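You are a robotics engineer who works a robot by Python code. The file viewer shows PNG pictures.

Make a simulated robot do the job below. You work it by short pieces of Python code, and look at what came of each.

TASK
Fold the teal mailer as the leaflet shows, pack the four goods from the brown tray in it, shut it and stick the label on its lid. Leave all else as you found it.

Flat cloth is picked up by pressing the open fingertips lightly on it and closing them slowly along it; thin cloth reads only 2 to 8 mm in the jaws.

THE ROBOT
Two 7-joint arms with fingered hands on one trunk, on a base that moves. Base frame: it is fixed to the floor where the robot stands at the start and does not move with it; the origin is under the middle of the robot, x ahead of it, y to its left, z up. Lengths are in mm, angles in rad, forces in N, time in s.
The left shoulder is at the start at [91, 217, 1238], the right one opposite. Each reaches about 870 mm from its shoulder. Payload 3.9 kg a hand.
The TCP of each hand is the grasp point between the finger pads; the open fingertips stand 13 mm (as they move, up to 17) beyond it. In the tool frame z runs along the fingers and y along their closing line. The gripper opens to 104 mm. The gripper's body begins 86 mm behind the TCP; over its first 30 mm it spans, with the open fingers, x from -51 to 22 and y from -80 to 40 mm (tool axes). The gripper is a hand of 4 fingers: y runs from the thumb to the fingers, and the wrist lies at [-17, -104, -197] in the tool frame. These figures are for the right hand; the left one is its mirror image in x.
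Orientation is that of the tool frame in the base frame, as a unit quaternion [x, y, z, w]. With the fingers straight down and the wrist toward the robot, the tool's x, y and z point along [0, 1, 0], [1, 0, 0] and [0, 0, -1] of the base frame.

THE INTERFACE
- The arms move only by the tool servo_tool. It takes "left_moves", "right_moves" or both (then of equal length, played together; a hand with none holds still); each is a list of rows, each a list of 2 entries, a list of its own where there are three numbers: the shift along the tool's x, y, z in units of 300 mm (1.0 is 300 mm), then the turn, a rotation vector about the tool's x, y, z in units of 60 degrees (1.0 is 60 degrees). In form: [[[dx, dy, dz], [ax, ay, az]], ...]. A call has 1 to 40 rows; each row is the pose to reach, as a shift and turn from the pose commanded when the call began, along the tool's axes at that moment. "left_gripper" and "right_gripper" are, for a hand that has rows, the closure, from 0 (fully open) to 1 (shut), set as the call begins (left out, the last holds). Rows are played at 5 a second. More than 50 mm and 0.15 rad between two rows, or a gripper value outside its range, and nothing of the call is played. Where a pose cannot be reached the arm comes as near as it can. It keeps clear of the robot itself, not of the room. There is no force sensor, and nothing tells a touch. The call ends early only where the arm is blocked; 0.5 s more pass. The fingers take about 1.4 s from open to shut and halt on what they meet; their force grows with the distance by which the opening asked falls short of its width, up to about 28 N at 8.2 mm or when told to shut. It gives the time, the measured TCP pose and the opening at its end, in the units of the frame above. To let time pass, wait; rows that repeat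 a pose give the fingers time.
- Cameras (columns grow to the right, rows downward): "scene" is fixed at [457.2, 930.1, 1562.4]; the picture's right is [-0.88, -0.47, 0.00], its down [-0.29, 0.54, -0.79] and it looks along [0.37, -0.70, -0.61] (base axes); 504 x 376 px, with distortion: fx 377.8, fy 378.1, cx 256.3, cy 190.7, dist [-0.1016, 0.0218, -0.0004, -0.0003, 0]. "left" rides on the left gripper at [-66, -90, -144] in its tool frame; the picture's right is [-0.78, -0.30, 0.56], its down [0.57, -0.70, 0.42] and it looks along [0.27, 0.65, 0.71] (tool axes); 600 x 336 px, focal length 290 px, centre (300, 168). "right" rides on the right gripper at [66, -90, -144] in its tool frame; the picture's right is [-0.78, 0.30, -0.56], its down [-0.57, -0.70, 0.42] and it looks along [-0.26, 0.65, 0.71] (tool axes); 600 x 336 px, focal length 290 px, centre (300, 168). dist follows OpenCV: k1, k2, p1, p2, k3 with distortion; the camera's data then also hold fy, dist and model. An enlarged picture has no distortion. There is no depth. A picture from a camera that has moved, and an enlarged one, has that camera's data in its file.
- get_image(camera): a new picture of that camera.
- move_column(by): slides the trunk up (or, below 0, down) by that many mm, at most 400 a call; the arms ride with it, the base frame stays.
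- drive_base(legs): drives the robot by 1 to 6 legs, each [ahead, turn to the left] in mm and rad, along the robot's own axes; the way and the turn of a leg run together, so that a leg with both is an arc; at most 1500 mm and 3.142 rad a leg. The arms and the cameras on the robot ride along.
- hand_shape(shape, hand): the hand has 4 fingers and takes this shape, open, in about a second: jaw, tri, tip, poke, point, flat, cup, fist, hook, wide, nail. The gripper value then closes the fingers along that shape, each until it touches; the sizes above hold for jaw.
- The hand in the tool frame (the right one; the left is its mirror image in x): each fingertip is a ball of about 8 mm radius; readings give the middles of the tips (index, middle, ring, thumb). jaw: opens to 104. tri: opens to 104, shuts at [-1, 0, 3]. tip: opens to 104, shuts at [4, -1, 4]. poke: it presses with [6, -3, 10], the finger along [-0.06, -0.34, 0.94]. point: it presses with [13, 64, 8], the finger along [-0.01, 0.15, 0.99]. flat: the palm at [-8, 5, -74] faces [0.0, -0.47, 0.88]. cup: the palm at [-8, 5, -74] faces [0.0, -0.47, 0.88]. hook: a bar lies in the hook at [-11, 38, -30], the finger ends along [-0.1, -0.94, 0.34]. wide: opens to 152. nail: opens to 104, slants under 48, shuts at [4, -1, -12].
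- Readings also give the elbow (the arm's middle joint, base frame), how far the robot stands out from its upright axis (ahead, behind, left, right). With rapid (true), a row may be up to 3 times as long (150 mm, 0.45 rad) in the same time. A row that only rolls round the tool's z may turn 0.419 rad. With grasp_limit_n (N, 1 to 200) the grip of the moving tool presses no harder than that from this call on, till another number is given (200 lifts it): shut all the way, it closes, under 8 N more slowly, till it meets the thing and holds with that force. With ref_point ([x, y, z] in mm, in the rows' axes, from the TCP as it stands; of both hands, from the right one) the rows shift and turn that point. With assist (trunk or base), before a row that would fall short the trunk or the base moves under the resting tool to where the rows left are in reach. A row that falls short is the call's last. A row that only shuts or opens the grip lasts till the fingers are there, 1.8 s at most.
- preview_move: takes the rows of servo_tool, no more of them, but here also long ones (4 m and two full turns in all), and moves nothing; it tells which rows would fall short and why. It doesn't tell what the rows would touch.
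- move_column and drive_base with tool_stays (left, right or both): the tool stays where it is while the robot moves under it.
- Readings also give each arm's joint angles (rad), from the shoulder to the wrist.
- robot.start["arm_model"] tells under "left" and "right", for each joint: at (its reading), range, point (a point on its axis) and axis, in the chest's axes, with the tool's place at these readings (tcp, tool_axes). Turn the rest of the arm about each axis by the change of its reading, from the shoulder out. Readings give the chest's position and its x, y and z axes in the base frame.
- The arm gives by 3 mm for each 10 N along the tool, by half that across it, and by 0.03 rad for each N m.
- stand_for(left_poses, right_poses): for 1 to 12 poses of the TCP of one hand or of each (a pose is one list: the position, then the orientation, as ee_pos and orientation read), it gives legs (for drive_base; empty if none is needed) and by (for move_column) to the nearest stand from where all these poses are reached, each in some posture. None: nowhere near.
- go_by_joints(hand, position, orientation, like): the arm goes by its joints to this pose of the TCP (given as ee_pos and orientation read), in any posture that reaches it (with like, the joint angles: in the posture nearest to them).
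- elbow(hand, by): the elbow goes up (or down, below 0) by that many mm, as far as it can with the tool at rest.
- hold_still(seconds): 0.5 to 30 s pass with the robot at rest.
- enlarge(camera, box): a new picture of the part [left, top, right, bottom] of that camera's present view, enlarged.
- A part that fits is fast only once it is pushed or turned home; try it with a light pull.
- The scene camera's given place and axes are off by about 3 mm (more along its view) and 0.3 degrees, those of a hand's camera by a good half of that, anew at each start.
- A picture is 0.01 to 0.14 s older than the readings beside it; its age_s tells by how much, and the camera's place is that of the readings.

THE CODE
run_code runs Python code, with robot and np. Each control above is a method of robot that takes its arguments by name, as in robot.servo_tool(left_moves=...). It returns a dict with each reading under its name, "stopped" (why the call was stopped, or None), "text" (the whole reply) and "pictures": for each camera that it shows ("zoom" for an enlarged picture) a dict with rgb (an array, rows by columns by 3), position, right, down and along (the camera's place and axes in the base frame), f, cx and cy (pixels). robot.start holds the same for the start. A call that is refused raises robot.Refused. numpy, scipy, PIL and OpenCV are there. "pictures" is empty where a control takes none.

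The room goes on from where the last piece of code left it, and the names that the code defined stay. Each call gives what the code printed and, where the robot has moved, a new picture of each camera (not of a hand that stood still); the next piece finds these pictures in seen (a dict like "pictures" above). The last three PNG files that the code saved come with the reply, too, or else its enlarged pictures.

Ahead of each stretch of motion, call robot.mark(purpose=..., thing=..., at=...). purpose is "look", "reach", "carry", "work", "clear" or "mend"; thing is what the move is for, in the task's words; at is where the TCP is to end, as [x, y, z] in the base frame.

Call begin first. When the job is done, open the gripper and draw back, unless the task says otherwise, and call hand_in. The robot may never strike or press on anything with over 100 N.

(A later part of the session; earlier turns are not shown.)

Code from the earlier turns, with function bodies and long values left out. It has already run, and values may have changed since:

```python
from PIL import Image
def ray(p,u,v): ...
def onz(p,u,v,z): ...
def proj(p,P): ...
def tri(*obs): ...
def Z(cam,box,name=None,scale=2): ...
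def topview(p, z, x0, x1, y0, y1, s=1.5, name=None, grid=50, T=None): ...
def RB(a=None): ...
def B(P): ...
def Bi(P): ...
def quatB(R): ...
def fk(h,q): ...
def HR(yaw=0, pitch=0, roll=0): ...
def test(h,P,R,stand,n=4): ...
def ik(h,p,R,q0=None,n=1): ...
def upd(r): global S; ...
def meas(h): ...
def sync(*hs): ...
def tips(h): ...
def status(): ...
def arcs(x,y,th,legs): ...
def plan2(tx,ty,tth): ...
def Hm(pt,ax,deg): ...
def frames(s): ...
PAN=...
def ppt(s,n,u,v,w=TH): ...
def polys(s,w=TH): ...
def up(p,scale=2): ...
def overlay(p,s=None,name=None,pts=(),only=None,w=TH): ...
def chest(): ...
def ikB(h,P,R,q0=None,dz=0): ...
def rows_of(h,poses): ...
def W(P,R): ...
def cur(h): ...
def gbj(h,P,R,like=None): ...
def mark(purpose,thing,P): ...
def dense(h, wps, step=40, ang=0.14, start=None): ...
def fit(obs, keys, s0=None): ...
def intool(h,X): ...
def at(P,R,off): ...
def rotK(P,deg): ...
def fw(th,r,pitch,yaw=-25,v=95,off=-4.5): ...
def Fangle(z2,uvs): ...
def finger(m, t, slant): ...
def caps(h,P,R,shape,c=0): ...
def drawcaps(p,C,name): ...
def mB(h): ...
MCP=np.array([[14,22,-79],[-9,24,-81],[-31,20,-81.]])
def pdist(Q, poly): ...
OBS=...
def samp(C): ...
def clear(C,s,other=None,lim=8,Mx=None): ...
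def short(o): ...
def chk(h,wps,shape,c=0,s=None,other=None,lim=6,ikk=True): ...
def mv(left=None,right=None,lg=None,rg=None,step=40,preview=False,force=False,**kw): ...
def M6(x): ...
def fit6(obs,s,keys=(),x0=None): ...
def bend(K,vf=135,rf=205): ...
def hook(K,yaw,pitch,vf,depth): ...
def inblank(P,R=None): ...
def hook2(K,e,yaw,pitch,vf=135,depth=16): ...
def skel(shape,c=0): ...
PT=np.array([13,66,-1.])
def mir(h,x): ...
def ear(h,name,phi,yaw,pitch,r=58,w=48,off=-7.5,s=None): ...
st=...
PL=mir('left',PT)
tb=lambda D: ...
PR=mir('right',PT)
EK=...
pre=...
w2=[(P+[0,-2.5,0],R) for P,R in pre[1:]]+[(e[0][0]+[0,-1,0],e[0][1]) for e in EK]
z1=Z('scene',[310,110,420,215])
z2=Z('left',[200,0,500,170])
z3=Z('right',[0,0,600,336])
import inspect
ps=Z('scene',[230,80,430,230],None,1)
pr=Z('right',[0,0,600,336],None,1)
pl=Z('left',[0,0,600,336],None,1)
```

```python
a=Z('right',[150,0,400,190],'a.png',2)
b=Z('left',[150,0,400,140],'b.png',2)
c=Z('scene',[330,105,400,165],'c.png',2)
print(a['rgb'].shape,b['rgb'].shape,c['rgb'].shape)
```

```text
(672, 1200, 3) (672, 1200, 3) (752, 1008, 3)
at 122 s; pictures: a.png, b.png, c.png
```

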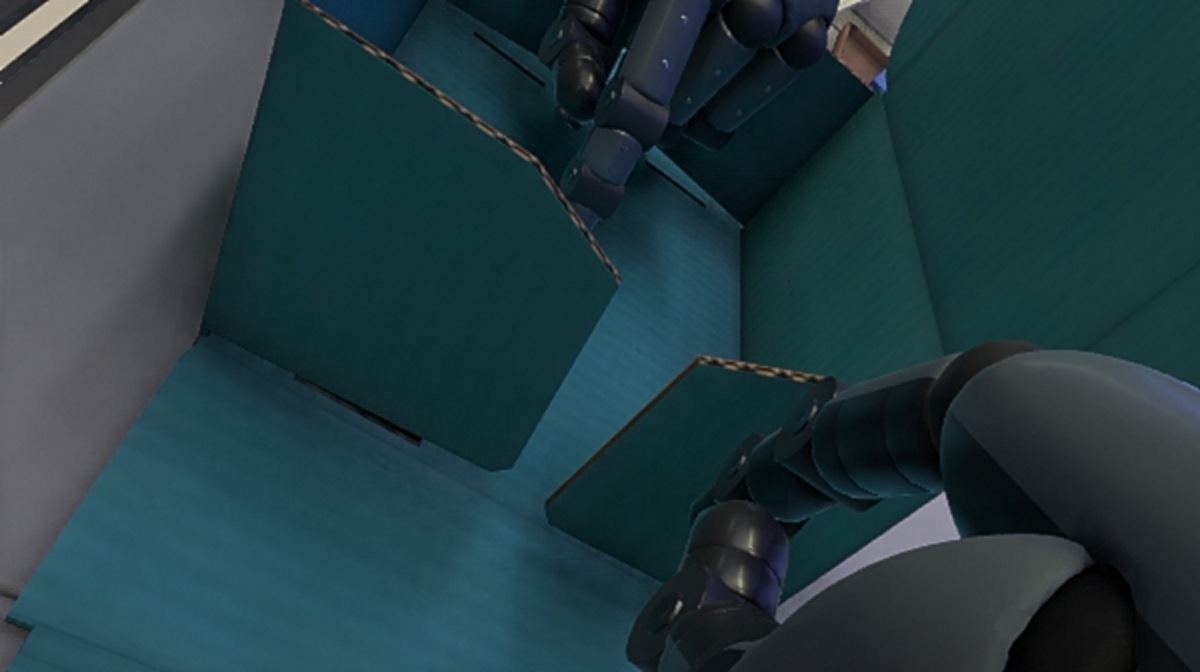

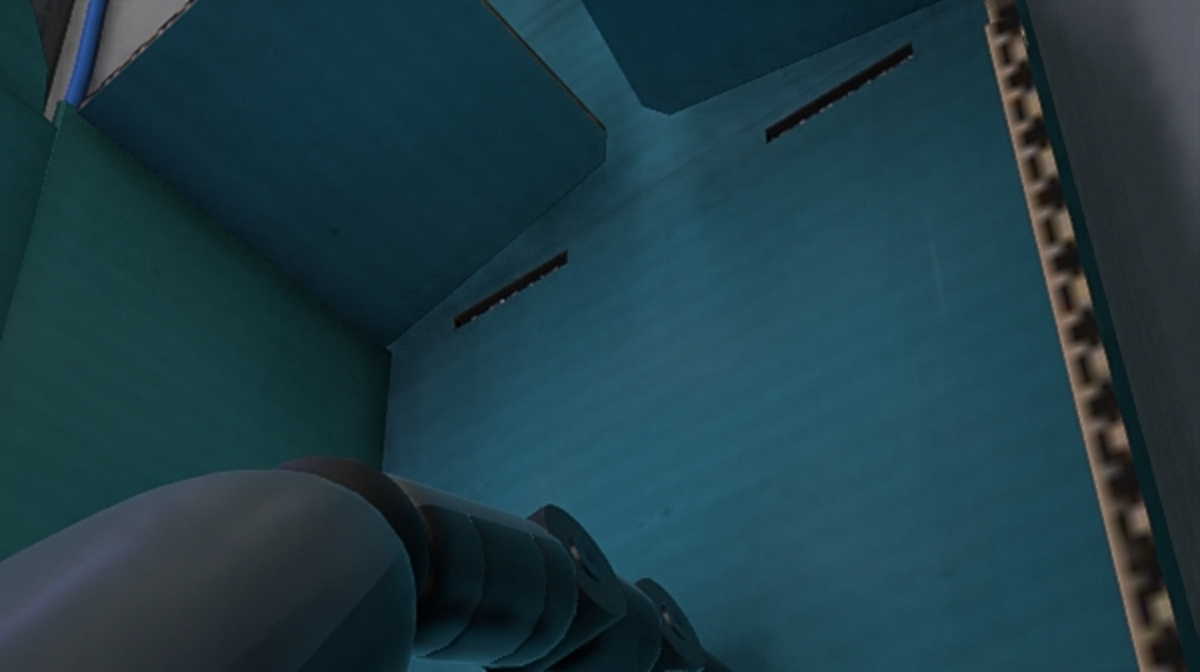

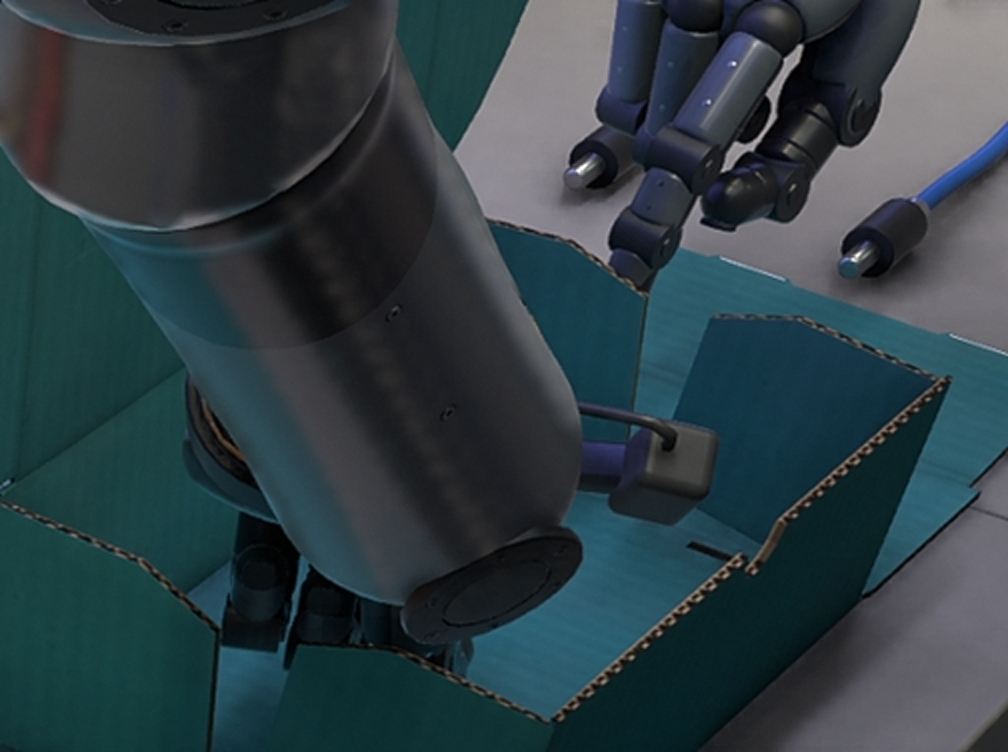

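```python
M0=np.linalg.inv(frames(st)['base'])
def T3(*o):
    X,r=tri(*o); P=Bi(X); print(np.round(P,1),'blank',np.round((M0@np.r_[P,1])[:3],1),r); return P
T3((a,699,358),(c,646,293))
T3((a,546,505),(b,607,131))
T3((a,549,523),(b,606,160))
T3((a,620,281),(c,712,317))
T3((a,513,467),(b,644,106))
T3((a,494,471),(b,670,114))
print(ppt(st,'KR',140,-190.5),ppt(st,'FR',-140,-190.5))
```

```text
[ -20.1 -119.5   70.9] blank [  11.1 -128.7   70.9] [0.1, 0.1]
[ -24.2 -116.8   11.9] blank [   7.  -126.2   11.9] [1.4, 1.4]
[ -20.3 -116.5    6.9] blank [  10.9 -125.8    6.9] [1.4, 1.4]
[ -42.6 -114.9   73. ] blank [ -11.5 -124.7   73. ] [0.4, 0.4]
[ -35.1 -112.6   14.2] blank [  -4.1 -122.2   14.2] [1.1, 1.1]
[ -38.3 -112.4   10.1] blank [  -7.2 -122.    10.1] [1.3, 1.3]
[ -19.91 -107.21   72.23] [ -43.23 -107.98   73.36]
at 122 s; pictures: none, as the robot has not moved
```

```python
st.update(KR=81,FR=85)
print(PT,PL,PR,cur('left')[0],cur('right')[0])
W_=[ear('right','KR',p,y,10,r=r,w=50) for p,y,r in((88,77,58),(105,75,58),(122,71,58),(135,68,58),(146,65,58))]
oth=caps('left',*cur('left'),'point')
chk('right',[w[0] for w in W_],'point',0,[w[1] for w in W_],oth,lim=10)
for w in W_: print(np.round(w[0][0]+w[0][1]@mir('right',PT)))
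```

```text
[13. 66. -1.] [-13.  66.  -1.] [13. 66. -1.] [-36.23  88.13   3.26] [  -1.93 -206.29   44.05]
0 [  -9. -186.   45.] ik0.0 q[0.7, 1.3, -1.6, 1.6, -0.3, 0.6, 1.0] f02|KR:0.1 f01|KR:3.5
1 [ -11. -169.   45.] ik0.0 q[0.7, 1.3, -1.6, 1.6, -0.3, 0.5, 1.0] f02|KR:0.1 f01|KR:4.1
2 [ -11. -151.   44.] ik0.0 q[0.7, 1.3, -1.6, 1.7, -0.3, 0.4, 1.1] f02|KR:0.1 f01|KR:4.4
3 [  -8. -140.   44.] ik0.0 q[0.7, 1.3, -1.5, 1.7, -0.3, 0.3, 1.1] f02|KR:0.1 f01|KR:4.4
4 [  -4. -131.   43.] ik0.0 q[0.6, 1.3, -1.5, 1.7, -0.3, 0.3, 1.1] f02|KR:0.1 f01|KR:4.3
[  -7. -120.   57.]
[  -7. -103.   57.]
[ -2. -86.  57.]
[  4. -75.  56.]
[ 12. -66.  55.]
at 122 s; pictures: none, as the robot has not moved
```

```python
print(OBS)
print(MCP)
RLw=HR(-10,4)
Pw=ppt(st,'F',-76.5-52,15,1.35); print(Pw)
oth=None
chk('left',[(cur('left')[0]+[-10,-10,60],HR(-60,-3)),(np.array([-80,50,110]),HR(-35,0)),(Pw+[0,0,60],RLw)],'point',0,None,None,lim=15)
chk('left',[(Pw+[0,0,60],RLw),(Pw,RLw)],'jaw',[0,.5],None,None,lim=15)
chk('left',[(Pw+[15,0,45],HR(-10,4,-8))],'jaw',1,None,None,lim=-15)
for p in (25,30,35,40):
    R=HR(88,p); chk('right',[(at([-70,-305,60],R,PR),R),(at([-70,-255,35],R,PR),R)],'point',0,None,None,lim=25)
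```

```text
{'table': ([(-163, -2000), (440, -2000), (440, 1000), (-163, 1000)], -22, 0), 'tray': ([(100, 265), (372, 222), (425, 545), (150, 580)], 0, 24), 'rack': ([(245, -212), (600, -212), (600, -900), (245, -900)], 0, 330), 'plugL': ([(-117, 262), (-97, 262), (-97, 330), (-117, 330)], 0, 19), 'plugR1': ([(40, -298), (64, -298), (64, -370), (40, -370)], 0, 19), 'plugR2': ([(-38, -297), (-14, -297), (-14, -370), (-38, -370)], 0, 19), 'plugR3': ([(-130, -297), (-106, -297), (-106, -370), (-130, -370)], 0, 19), 'plugR0': ([(212, -228), (236, -228), (236, -300), (212, -300)], 0, 19), 'splash': ([(440, -900), (460, -900), (460, 1000), (440, 1000)], 0, 170), 'trunk': ([(-560, -90), (-360, -90), (-360, 210), (-560, 210)], -800, 520)}
[[ 14.  22. -79.]
 [ -9.  24. -81.]
 [-31.  20. -81.]]
[-111.15   26.23   53.09]
0 [-46.  78.  63.] ik0.0 q[1.1, 1.0, -1.9, 2.1, 0.2, -0.5, 1.1] 
1 [-80  50 110] ik0.0 q[1.0, 0.9, -1.8, 2.3, 0.0, -1.0, 1.5] 
2 [-111.   26.  113.] ik0.0 q[0.8, 0.6, -1.8, 2.2, -0.1, -1.6, 1.8] 
0 [-111.   26.  113.] ik0.0 q[0.7, 0.6, -1.7, 2.2, -0.1, -1.6, 1.8] 
1 [-111.   26.   53.] ik0.0 q[0.7, 0.6, -1.8, 2.1, -0.2, -1.4, 1.9] 
0 [-96.  26.  98.] ik0.0 q[0.7, 0.7, -1.7, 2.2, -0.2, -1.3, 1.8] 
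0 [ -59. -365.   31.] ik0.0 q[0.5, 1.2, -1.6, 0.8, -0.1, 1.5, 0.5] 
1 [ -59. -315.    6.] ik0.0 q[0.5, 1.1, -1.6, 0.9, -0.1, 1.3, 0.5] f21|plugR2:8.7 f11|plugR2:9.8 f22|plugR2:10.2 f12|plugR2:11.3 f20|plugR2:20.1 f10|plugR2:23.9 f02|IR:24.6
0 [ -59. -362.   26.] ik0.0 q[0.5, 1.0, -1.6, 0.6, -0.0, 1.6, 0.5] 
1 [ -59. -312.    1.] ik0.0 q[0.5, 1.0, -1.6, 0.8, -0.0, 1.5, 0.5] f21|plugR2:1.9 f22|plugR2:3.4 f11|plugR2:5.2 f12|plugR2:6.7 f20|plugR2:15.0 f11|table:19.6 f10|plugR2:19.7 f21|table:20.9 f12|table:21.1 f22|table:22.4 t1|plugR3:23.5 f02|IR:24.6
0 [ -59. -359.   21.] ik0.1 q[0.6, 0.8, -2.5, 0.3, 0.8, 1.9, 0.4] f11|plugR2:21.7 f21|plugR2:22.8 f12|plugR2:23.2 f22|plugR2:24.3
1 [ -59. -309.   -4.] ik0.0 q[0.8, 0.9, -2.4, 0.7, 0.7, 1.6, 0.3] f21|plugR2:-4.7 f22|plugR2:-3.2 f11|plugR2:2.0 f12|plugR2:3.5 f20|plugR2:9.9 f11|table:13.6 f21|table:14.3 f12|table:15.1 f10|plugR2:15.5 f22|table:15.8 t1|plugR3:20.4 t2|plugR3:22.9 t1|table:24.2 f02|IR:24.6 t0|table:24.6 t0|plugR3:24.9
0 [ -59. -355.   17.] ik10.8 q[0.6, 0.8, -2.6, 0.3, 0.9, 1.9, 0.4] f11|plugR2:16.1 f21|plugR2:16.3 f12|plugR2:17.6 f22|plugR2:17.8
1 [ -59. -305.   -8.] ik2.4 q[0.6, 0.7, -2.6, 0.3, 0.9, 1.8, 0.4] f21|plugR2:-9.0 f22|plugR2:-7.5 f11|plugR2:1.3 f12|plugR2:2.8 f20|plugR2:4.8 f21|table:7.7 f11|table:7.7 f22|table:9.2 f12|table:9.2 f10|plugR2:11.5 t0|table:16.1 t1|plugR3:17.9 t1|table:18.8 t2|plugR3:20.4 t0|plugR2:20.6 flange|table:20.7 t2|table:21.3 t0|plugR3:21.4 f20|table:23.8 wrist2|table:23.9 wrist|table:24.2 f02|IR:24.6
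at 122 s; pictures: none, as the robot has not moved
```

```python
mark('work','back-right ear of the mailer',W_[-1][0][0])
mv(right=[w[0] for w in W_]+[W_[-1][0]],step=25)
status()
z1=Z('left',[150,0,400,140],'z1.png',1)
Rr=HR(75,25)
Pr=at([-62,-300,70],Rr,PR)
mark('reach','front wall and right side wall of the mailer',Pw+[0,0,62])
hl,Rl=cur('left')
mv(right=[(W_[2][0][0]+[0,-12,0],HR(70,10),1),(at([-12,-165,64],HR(75,12),PR),HR(75,12),2),(at([-35,-235,72],HR(75,18),PR),HR(75,18),2),(Pr,Rr,4)],
   left=[(hl,Rl,1),(hl+[-6,-6,58],HR(-60,-3),2),(np.array([-80,50,112]),HR(-36,0),3),(Pw+[0,0,62],RLw,4)],step=45)
upd(robot.hand_shape(shape='jaw',hand='left')); sync('left','right'); status()
```

```text
t 123.7 stopped None base [261.1, -110.6, -0.226] chest [-448.39   57.38  510.6 ]
left point w 0.0 tcp [-36.54  85.54  11.4 ] meas-cmd [-0.31 -2.59  8.14] [-1.66 -0.24  0.08] q [ 1.13  0.84 -2.03  1.83  0.27 -0.25  0.93] elb [-123.  430.  440.]
   tips [[-29.5, 22.6, 6.4], [-27.1, 92.2, 67.6], [-9.6, 100.7, 72.6], [-44.7, 49.7, 34.8]]
right point w 96.0 tcp [  -3.5  -131.56   41.2 ] meas-cmd [ 0.14 -1.   -1.75] [-0.01 -0.38  0.09] q [ 0.63  1.27 -1.52  1.72 -0.27  0.25  1.12] elb [-261. -423.  436.]
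   tips [[10.5, -70.9, 51.3], [-0.7, -152.2, 95.5], [15.3, -162.6, 99.4], [-11.0, -100.4, 72.4]]
TEXT ["left joints allow a turn about the tool's z of: [3.316, -1.047]"]
t 127.8 stopped None base [261.1, -110.6, -0.226] chest [-446.34   57.82  510.7 ]
left jaw w 95.3 tcp [-112.33   25.93  117.4 ] meas-cmd [0. 0. 0.] [0. 0. 0.] q [ 0.78  0.64 -1.77  2.25 -0.1  -1.58  1.82] elb [-163.  403.  343.]
   tips [[-56.7, 4.1, 118.0], [-54.9, 26.5, 116.7], [-56.3, 51.0, 119.1], [-166.9, 35.1, 110.2]]
right point w 96.0 tcp [ -63.82 -360.18   41.  ] meas-cmd [0. 0. 0.] [0. 0. 0.] q [ 0.4   1.34 -1.46  1.1   0.04  1.23  0.57] elb [-305. -438.  433.]
   tips [[-62.3, -301.2, 68.0], [-60.5, -393.0, 88.9], [-43.2, -401.4, 91.8], [-78.6, -339.5, 77.7]]
at 128 s; pictures: scene, right, left, z1.png
```

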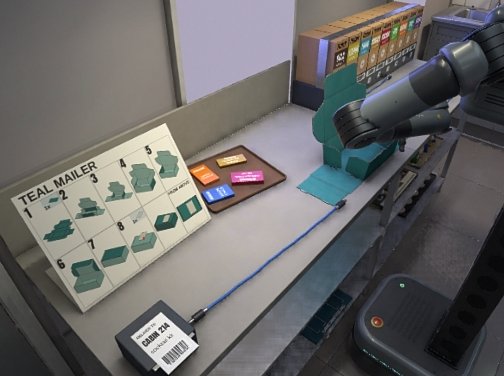

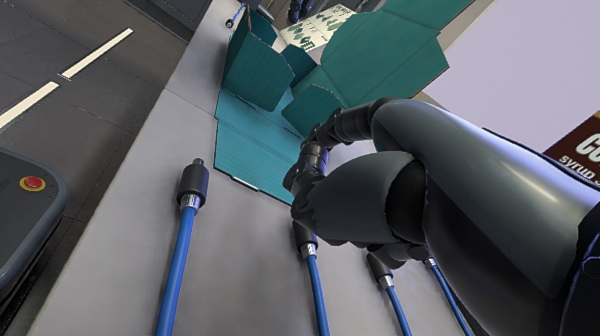

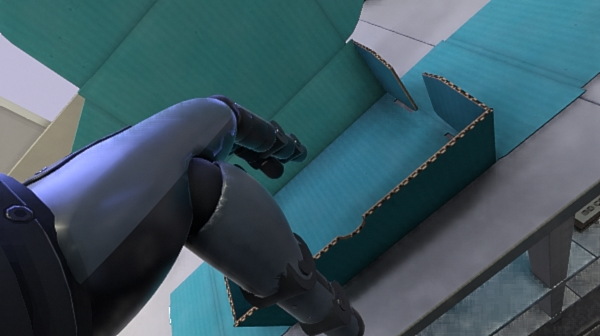

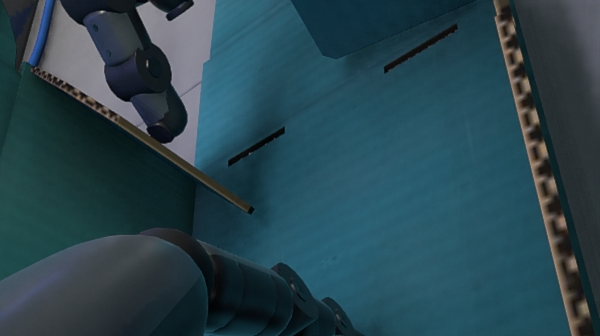

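```python
a=Z('right',[170,0,450,220],None,2)
b=Z('left',[200,0,600,336],None,2)
overlay(a,st,'a.png');overlay(b,st,'b.png');
Image.fromarray(a['rgb']).save('c.png')
```

```text
at 128 s; pictures: a.png, b.png, c.png
```

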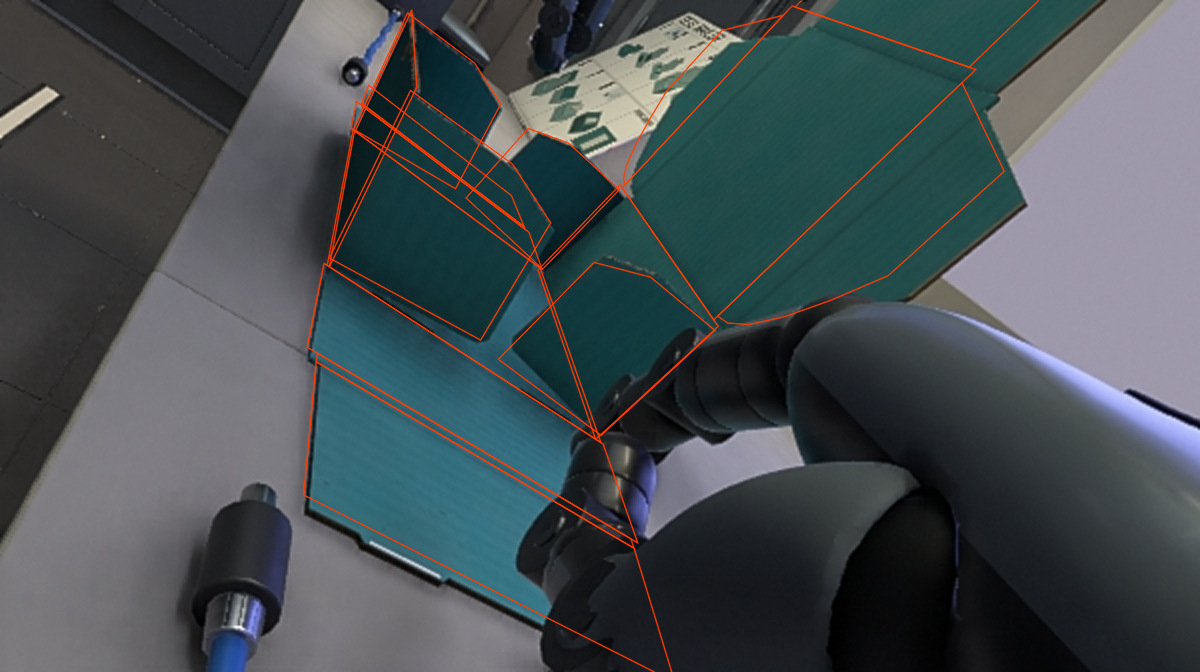

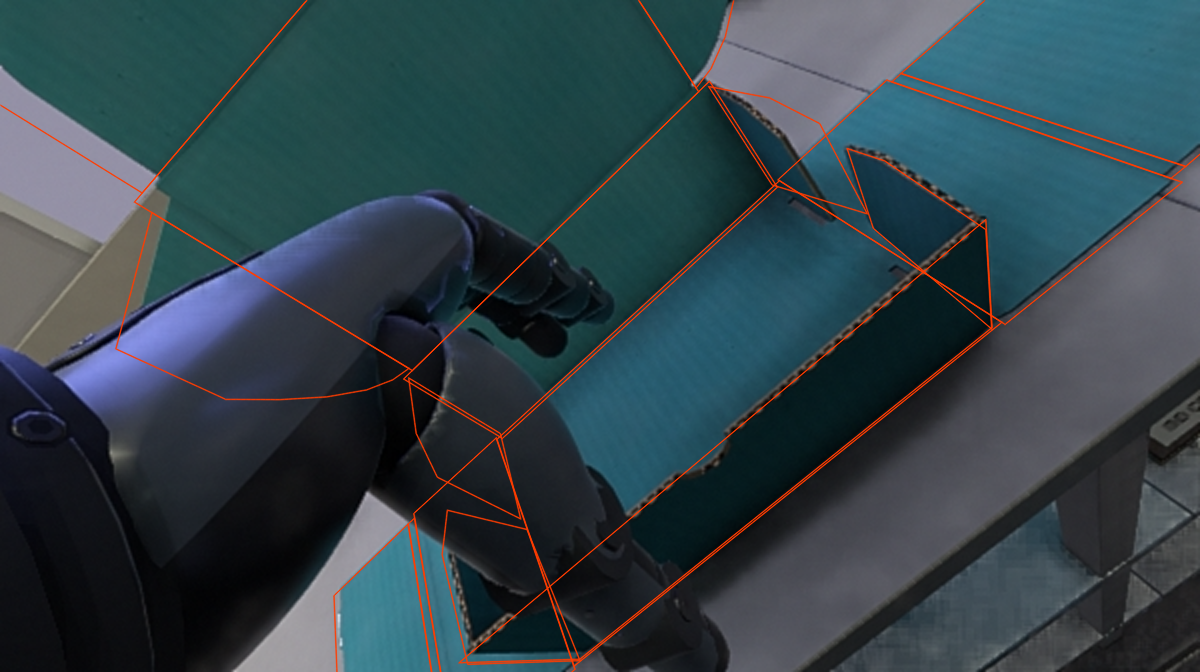

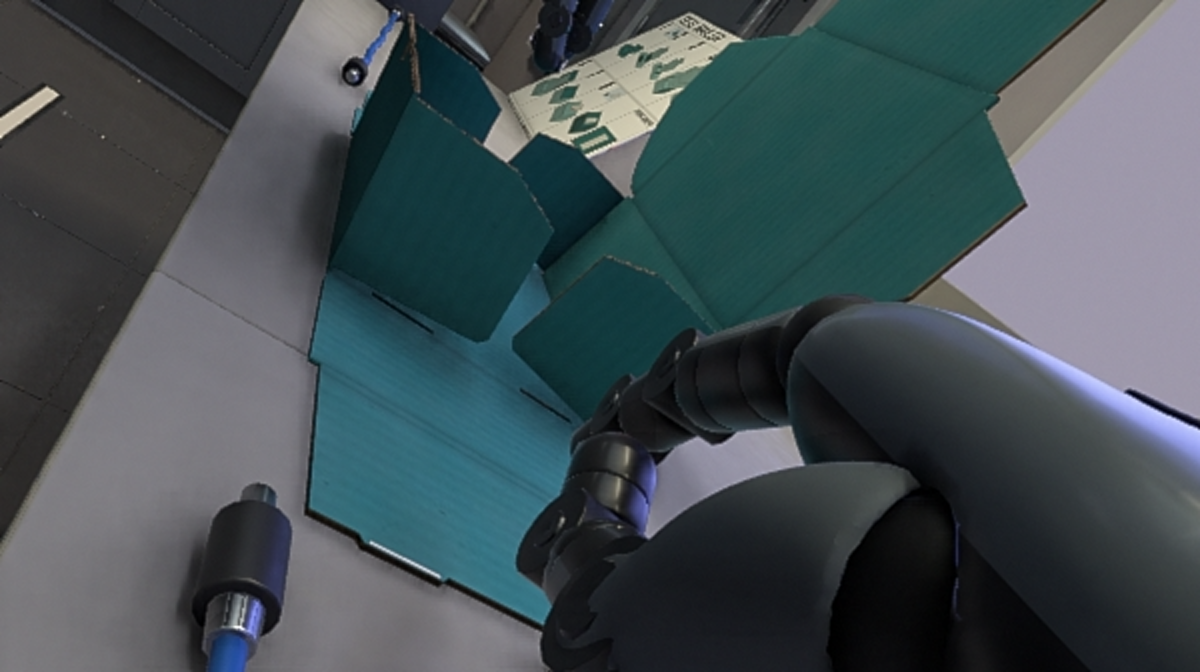

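```python
obs=[(a,(608,257),'KR',(140,-190.5)),(a,(553,231),'FR',(-140,-190.5)),(b,(847,149),'FR',(-140,-190.5)),(a,(1025,203),'WR',(275,-181.5)),
(a,(312,358),'SR',(-78,-203)),(a,(306,510),'IR',(-71,-287.5)),(b,(986,221),'F',(-157.5,-118,0)),(b,(472,652),'F',(-157.5,118)),(a,(537,135),'KL',(140,190.5)),(b,(706,80),'K',(157.5,-118)),(a,(995,97),'LID',(306,-110.5)),(b,(157,178),'LID',(306,110.5)),(b,(998,322),'SR',(-78,-121.5))]
s=fit(obs,['du','dv','da','F','K','KR','FR','LID','KL'])
```

```text
{'du': -27.7, 'dv': 7.4, 'da': -0.9, 'F': 84.1, 'K': 81.0, 'KR': 85.5, 'FR': 85.9, 'LID': -0.6, 'KL': 97.7} res [1.5 0.7 1.6 0.8 1.7 2.1 2.6 3.6 1.5 1.7 1.7 5.6 3.3]
at 128 s; pictures: none, as the robot has not moved
```

```python
st.update({k:float(s[k]) for k in ['du','dv','da','F','K','FR','LID','KL']})
M0=np.linalg.inv(frames(st)['base'])
T3((a,513,343),(b,822,195)); T3((a,488,338),(b,873,226))
st.update(KR=95,KL=92)
Pw=ppt(st,'F',-76.5-52,15,1.35); print(Pw)
mark('reach','front wall of the mailer',Pw)
mv(left=[(Pw+[0,0,20],RLw),(Pw,RLw,2)],lg=0.55,step=25)
mv(left=[(Pw,RLw)],lg=1)
status()
```

```text
[ -16.1 -108.5   23.6] blank [  13.4 -115.7   23.6] [6.8, 6.8]
[ -35.  -113.7   15.3] blank [  -5.4 -121.3   15.3] [1.4, 1.4]
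[-109.51   23.68   53.21]
TEXT ["left joints allow a turn about the tool's z of: [3.84, -1.222]"]
TEXT ["left joints allow a turn about the tool's z of: [3.84, -1.222]"]
t 131.4 stopped None base [261.1, -110.6, -0.226] chest [-447.22   57.64  508.6 ]
left jaw w 0.2 tcp [-111.1   22.1   51.7] meas-cmd [-1.59 -1.57 -1.51] [-0.06  0.36  0.14] q [ 0.73  0.59 -1.82  2.05 -0.17 -1.45  1.88] elb [-175.  394.  324.]
   tips [[-104.0, 13.2, 48.3], [-103.2, 32.6, 48.4], [-102.1, 50.9, 52.1], [-117.3, 23.8, 48.5]]
right point w 96.0 tcp [ -63.8  -360.28   40.9 ] meas-cmd [ 0.02 -0.1  -0.1 ] [0. 0. 0.] q [ 0.4   1.34 -1.46  1.11  0.04  1.23  0.57] elb [-305. -439.  434.]
   tips [[-62.3, -301.3, 67.9], [-60.5, -393.1, 88.8], [-43.2, -401.5, 91.7], [-78.6, -339.6, 77.6]]
at 132 s; pictures: scene, left
```

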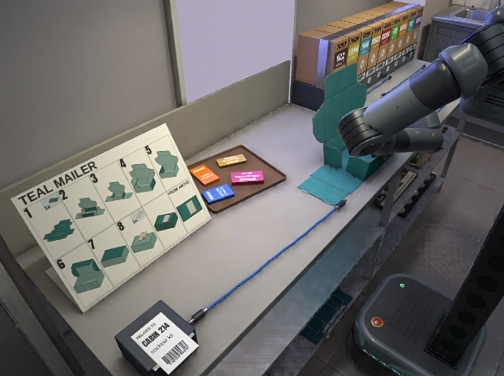

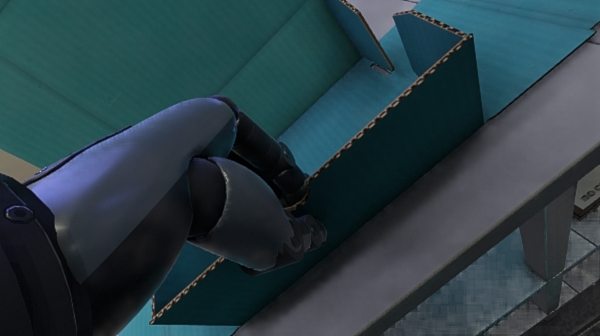

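```python
Pup=Pw+[15,7,46]; Rup=HR(-10,4,-8)
mark('work','right side wall of the mailer',Pup)
mv(left=[(Pw+[5,2,14],HR(-10,4,-2.5),2),(Pup,Rup,3)],right=[(at([-62,-303,68],Rr,PR),Rr,1),(at([-58,-303,46],Rr,PR),Rr,4)],step=25)
status()
a=Z('right',[120,0,450,240],'a.png',2)
```

```text
TEXT ["left joints allow a turn about the tool's z of: [4.887, -1.222]"]
t 133.2 stopped None base [261.1, -110.6, -0.226] chest [-447.12   57.66  508.7 ]
left jaw w 0.1 tcp [-95.57  29.32  98.  ] meas-cmd [-1.06 -1.36 -1.21] [0.25 0.22 0.3 ] q [ 0.75  0.75 -1.76  2.21 -0.16 -1.34  1.9 ] elb [-174.  429.  350.]
   tips [[-88.1, 19.1, 95.8], [-87.9, 39.0, 93.1], [-88.0, 58.7, 94.7], [-101.0, 29.1, 95.8]]
right point w 96.0 tcp [ -63.08 -363.6    18.4 ] meas-cmd [-2.27  0.13  1.2 ] [-0.19 -0.29  0.15] q [ 0.4   1.25 -1.48  0.98  0.05  1.27  0.55] elb [-299. -426.  412.]
   tips [[-61.9, -304.5, 45.1], [-60.0, -396.2, 66.5], [-42.7, -404.5, 69.6], [-78.2, -342.8, 54.9]]
at 133 s; pictures: scene, right, left, a.png
```

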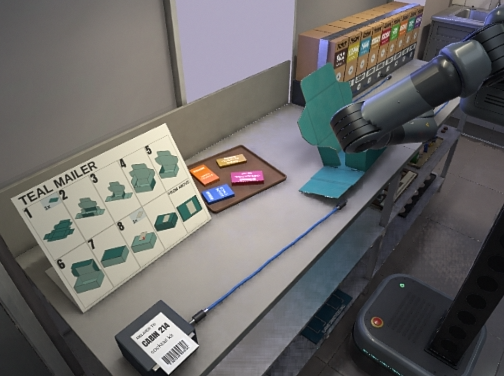

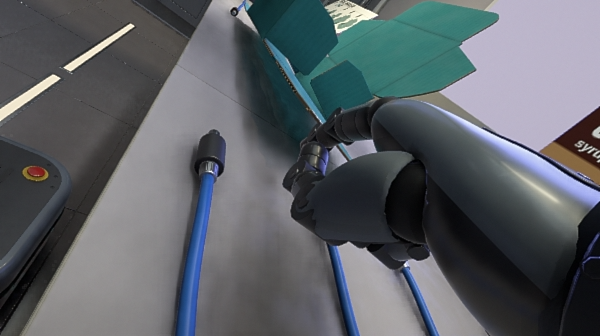

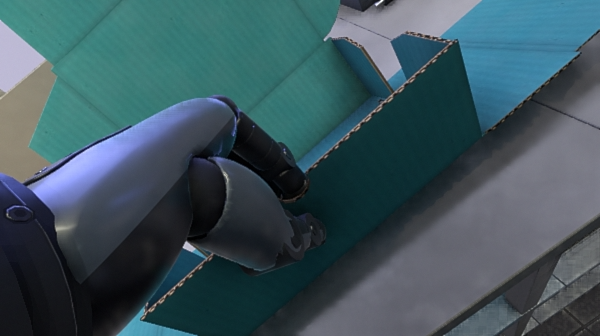

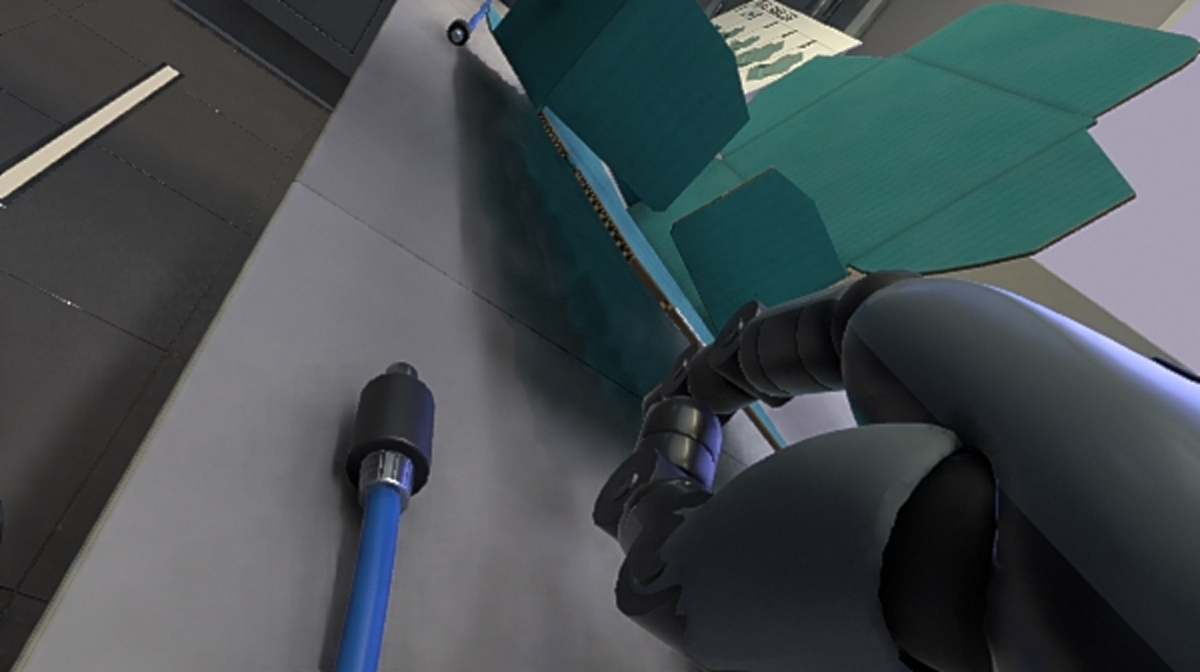

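```python
b=Z('left',[400,0,600,150],'b.png',2)
c=Z('scene',[285,130,375,215],'c.png',2)
```

```text
at 133 s; pictures: b.png, c.png
```

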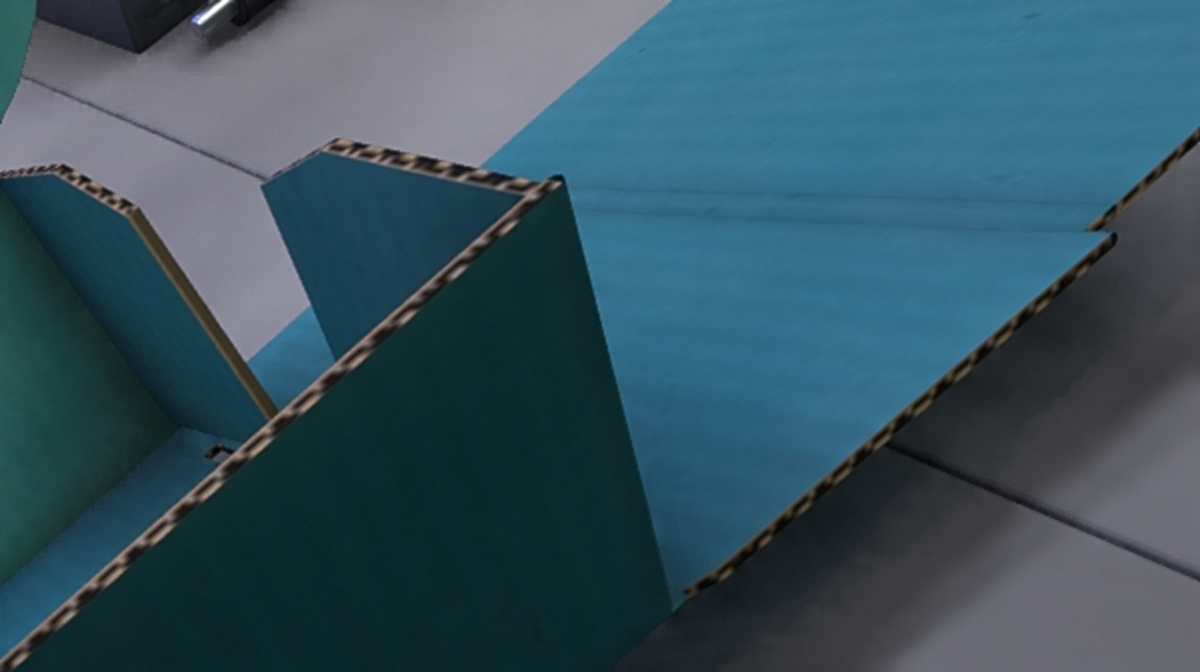

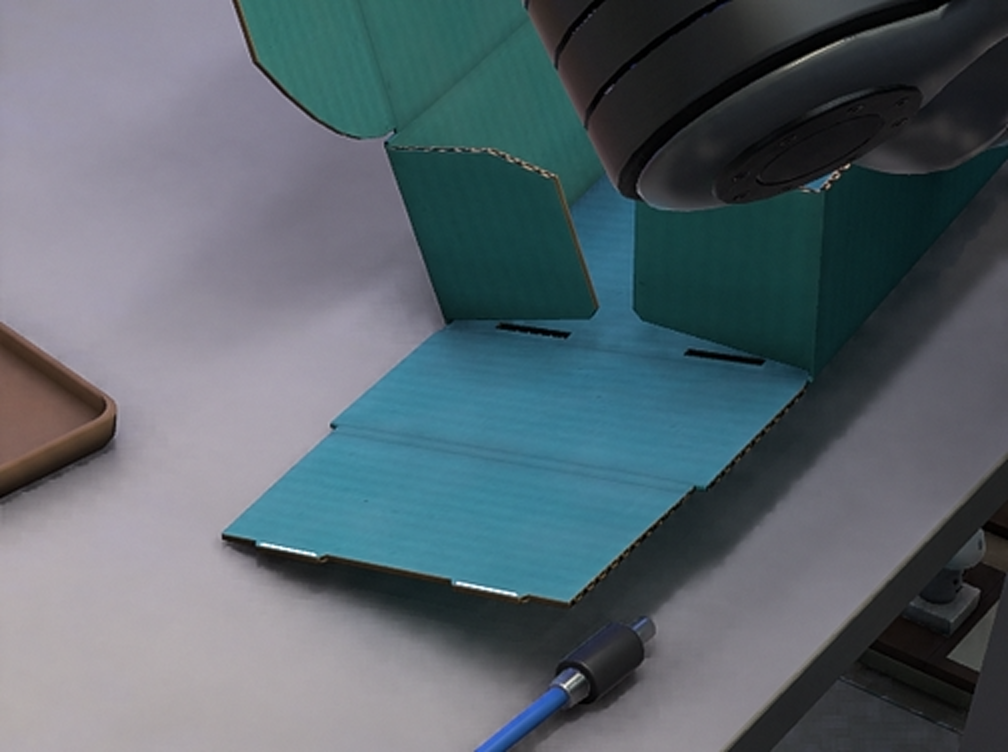

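```python
obs=[(c,(223,536),'IL',(71,287.5)),(c,(572,601),'IL',(-71,287.5)),(c,(331,425),'SL',(78,203)),(c,(706,487),'SL',(-78,203)),(c,(809,380),'SL',(-78,121.5)),
(b,(1112,233),'SR',(-78,-203)),(b,(686,592),'SR',(-78,-121.5)),(a,(541,108),'SR',(-78,-121.5)),(a,(578,169),'SR',(-78,-203)),(a,(630,258),'IR',(-71,-287.5)),
(b,(562,178),'F',(-157.5,-118,0)),(a,(749,119),'FR',(-140,-190.5)),(b,(264,183),'FR',(-140,-190.5)),(a,(773,168),'KR',(140,-190.5)),(b,(135,209),'KR',(140,-190.5)),(a,(1134,197),'WR',(275,-181.5)),(c,(388,144),'K',(157.5,118)),(c,(556,177),'KL',(140,190.5))]
Mx,s6=fit6(obs,st,['F','K','FR','KR','KL','LID','SR'],x0=None)
print({k:round(float(s6[k]),1) for k in ['F','K','FR','KR','KL','LID','SR']})
for u in (-71,-50,-25,0,71): print(u,np.round((Mx@frames(s6)['IR']@[u,-287.5,0,1])[:3],1))
print(np.round(Mx,3))
```

```text
[-25.2  18.9  28.9  -2.   15.1   2.2  81.   81.3  85.   91.8  84.6  -0.3   0.9] [2.6 3.4 1.9 0.5 2.6 0.4 0.5 0.5 3.8 2.4 1.5 0.9 1.  1.2 0.5 1.1 3.3 1.5]
{'F': 81.0, 'K': 81.3, 'FR': 85.0, 'KR': 91.8, 'KL': 84.6, 'LID': -0.3, 'SR': 0.9}
-71 [ -79.5 -270.6   59.5]
-50 [ -59.2 -269.9   54. ]
-25 [ -35.1 -268.9   47.5]
0 [ -11. -268.   41.]
71 [  57.5 -265.4   22.6]
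[[  0.96  -0.05   0.26 -25.21]
 [  0.04   1.     0.04  18.89]
 [ -0.26  -0.03   0.96  28.93]
 [  0.     0.     0.     1.  ]]
at 133 s; pictures: none, as the robot has not moved
```

```python
far=dict(st,du=1000)
for y,p in((75,25),(70,25),(70,28)):
    R=HR(y,p); chk('right',[(at([-58,-290,30],R,PR),R),(at([-58,-252,30],R,PR),R)],'point',0,far,None,lim=25)
```

```text
0 [ -61. -351.    1.] ik0.0 q[0.4, 1.2, -1.5, 1.0, 0.1, 1.2, 0.5] f21|plugR2:4.8 f22|plugR2:6.3 f11|plugR2:9.2 f12|plugR2:10.7 f20|plugR2:15.1 f02|plugR2:16.4 f10|plugR2:19.2 f11|table:20.7 f12|table:22.2 f02|table:22.5 t1|plugR3:22.6 f21|table:22.7 f22|table:24.2 f01|plugR2:24.4
1 [ -61. -313.    1.] ik0.0 q[0.4, 1.2, -1.5, 1.1, 0.0, 1.1, 0.5] f21|plugR2:3.7 f22|plugR2:5.2 f11|plugR2:9.2 f12|plugR2:10.7 f20|plugR2:15.1 f10|plugR2:19.2 f11|table:20.7 f12|table:22.2 f02|table:22.5 t1|plugR3:22.6 f21|table:22.7 f22|table:24.2
0 [ -66. -350.    1.] ik0.0 q[0.3, 1.3, -1.4, 1.1, 0.1, 1.2, 0.5] f21|plugR2:6.6 f22|plugR2:8.1 f11|plugR2:14.7 f20|plugR2:15.1 f12|plugR2:16.2 f02|plugR2:16.4 t1|plugR3:19.1 f11|table:20.7 f10|plugR2:21.3 t2|plugR3:21.6 f12|table:22.2 f02|table:22.5 f21|table:22.7 t0|plugR3:22.9 f22|table:24.2 f01|plugR2:24.9
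1 [ -66. -312.    1.] ik0.0 q[0.3, 1.3, -1.4, 1.2, 0.1, 1.0, 0.5] f21|plugR2:5.0 f22|plugR2:6.5 f11|plugR2:14.7 f20|plugR2:15.1 f12|plugR2:16.2 t1|plugR3:19.1 f11|table:20.7 f10|plugR2:21.3 t0|plugR3:21.4 t2|plugR3:21.6 f12|table:22.2 f02|table:22.5 f21|table:22.7 f22|table:24.2
0 [ -66. -349.   -2.] ik0.0 q[0.3, 1.2, -1.4, 1.0, 0.1, 1.2, 0.5] f21|plugR2:3.5 f22|plugR2:5.0 f20|plugR2:12.1 f11|plugR2:13.3 f12|plugR2:14.8 f02|plugR2:16.4 t1|plugR3:16.7 f11|table:17.0 f12|table:18.5 f21|table:18.6 t0|plugR3:18.8 f10|plugR2:19.2 t2|plugR3:19.2 f22|table:20.1 f02|table:22.5 f01|plugR2:24.7
1 [ -66. -311.   -2.] ik0.0 q[0.3, 1.2, -1.4, 1.2, 0.1, 1.1, 0.5] f21|plugR2:1.4 f22|plugR2:2.9 f20|plugR2:12.1 f11|plugR2:13.3 f12|plugR2:14.8 t1|plugR3:16.7 t0|plugR3:16.9 f11|table:17.0 f12|table:18.5 f21|table:18.6 f10|plugR2:19.2 t2|plugR3:19.2 f22|table:20.1 f02|table:22.5
at 133 s; pictures: none, as the robot has not moved
```

```python
Rr=HR(70,25)
Pup2=Pup+[6,0,24]; Rup2=HR(-11,4,-9)
mv(left=[(Pup2,Rup2,2)],right=[(at([-57,-290,36],Rr,PR),Rr,2),(at([-55,-254,35],Rr,PR),Rr,2)],step=25)
status()
a=Z('right',[170,40,450,240],'a.png',2)
```

```text
TEXT ["left joints allow a turn about the tool's z of: [4.887, -0.873]"]
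t 134.4 stopped None base [261.1, -110.6, -0.226] chest [-446.74   56.82  508.8 ]
left jaw w 0.1 tcp [-87.74  30.49 122.4 ] meas-cmd [ 0.77 -0.19 -0.81] [0.12 0.26 0.18] q [ 0.79  0.8  -1.73  2.28 -0.11 -1.33  1.88] elb [-169.  438.  366.]
   tips [[-80.5, 20.1, 120.3], [-79.9, 39.9, 117.2], [-79.6, 59.6, 118.5], [-93.2, 30.4, 120.2]]
right point w 96.0 tcp [ -63.93 -314.8     5.6 ] meas-cmd [-0.84 -0.54 -0.6 ] [-0.38  0.07  0.26] q [ 0.33  1.3  -1.41  1.23  0.09  1.03  0.54] elb [-316. -437.  416.]
   tips [[-57.6, -255.9, 32.1], [-63.4, -347.4, 53.8], [-46.8, -357.2, 56.8], [-77.0, -292.6, 42.2]]
at 134 s; pictures: scene, right, left, a.png
```

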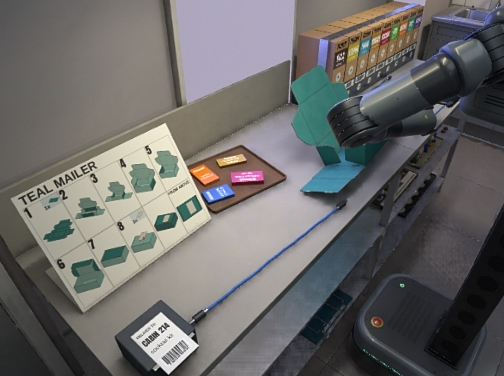

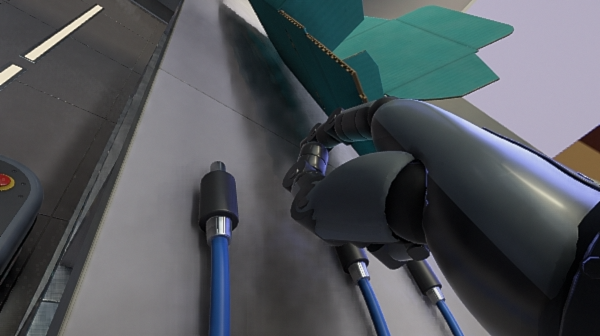

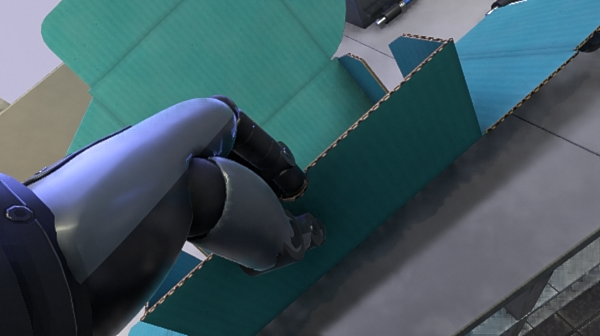

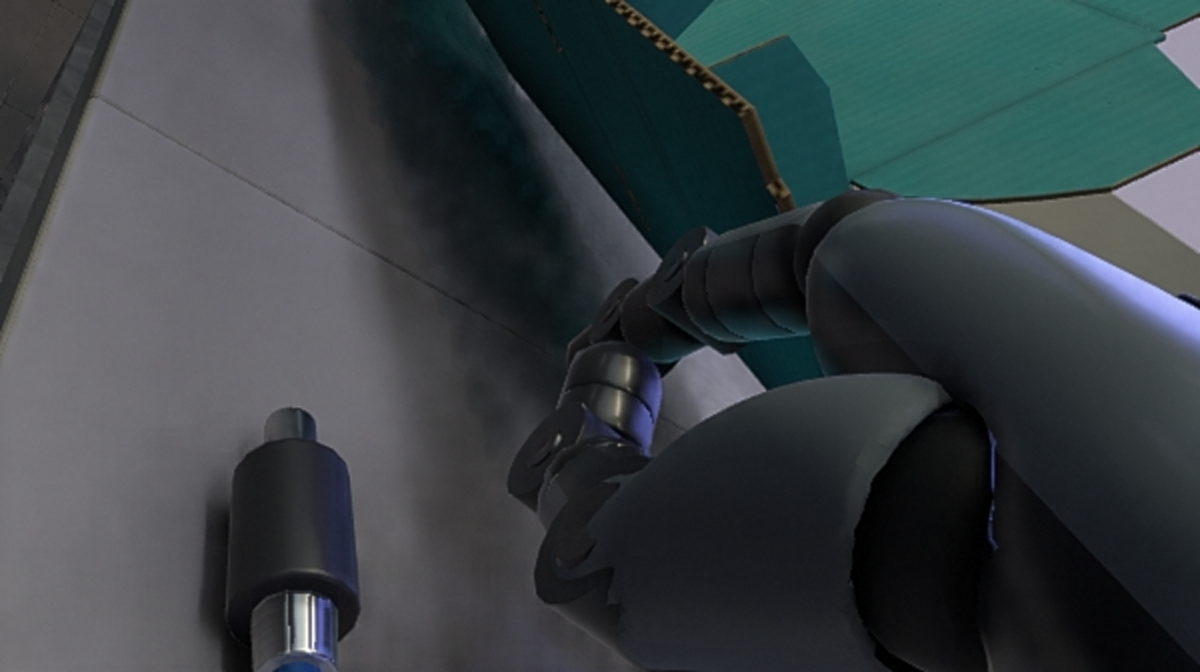

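```python
Pdn=Pw+[21,4,-3]; Rdn=HR(-12,4,0)
mark('work','right side wall of the mailer',at([-50,-222,62],Rr,PR))
mv(left=[(Pw+[21,5,35],HR(-12,4,-4),2),(Pw+[21,4,8],Rdn,2),(Pdn,Rdn,2)],right=[(at([-53,-244,40],Rr,PR),Rr,2),(at([-51,-233,50],Rr,PR),Rr,2),(at([-50,-222,62],Rr,PR),Rr,2)],step=25)
status()
a=Z('right',[150,0,470,220],'a.png',2)
```

```text
TEXT ["left joints allow a turn about the tool's z of: [4.014, -1.047]"]
t 135.9 stopped None base [261.1, -110.6, -0.226] chest [-448.03   58.59  510.3 ]
left jaw w 0.1 tcp [-88.59  26.83  51.3 ] meas-cmd [-0.08 -0.85  1.09] [-0.3   0.02  0.07] q [ 0.77  0.63 -1.82  2.04 -0.14 -1.37  1.86] elb [-165.  397.  336.]
   tips [[-81.5, 16.7, 48.0], [-81.7, 36.5, 48.1], [-79.8, 56.0, 52.0], [-94.6, 27.6, 48.2]]
right point w 96.0 tcp [ -60.04 -284.3    32.4 ] meas-cmd [-1.94 -2.04 -0.8 ] [-0.49 -0.03  0.23] q [ 0.32  1.38 -1.37  1.42  0.08  0.92  0.57] elb [-323. -441.  439.]
   tips [[-53.7, -225.3, 58.8], [-59.6, -316.8, 80.6], [-43.0, -326.6, 83.7], [-73.1, -262.1, 68.9]]
at 136 s; pictures: scene, right, left, a.png
```

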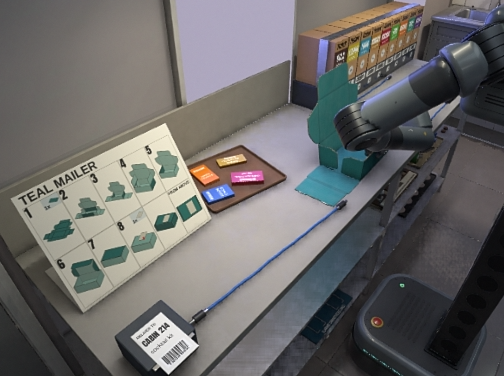

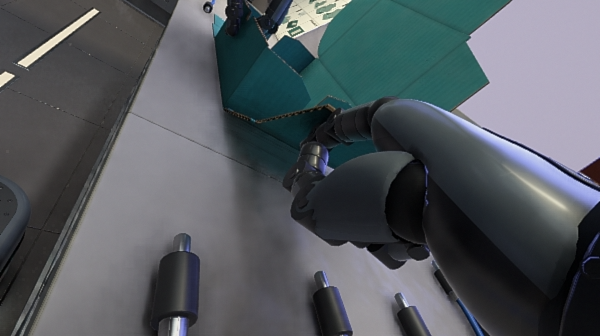

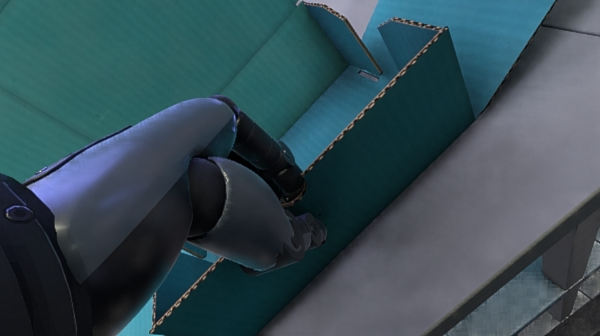

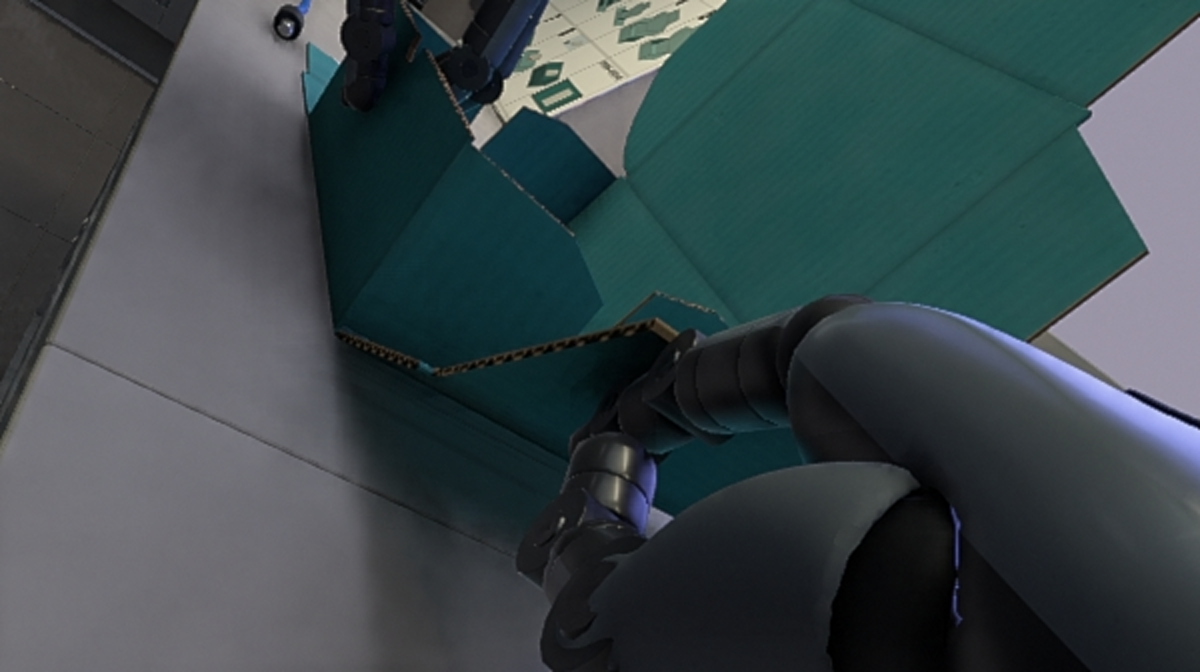

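```python
b=Z('left',[280,0,580,168],'b.png',2)
c=Z('scene',[285,130,395,215],'c.png',2)
```

```text
at 136 s; pictures: b.png, c.png
```

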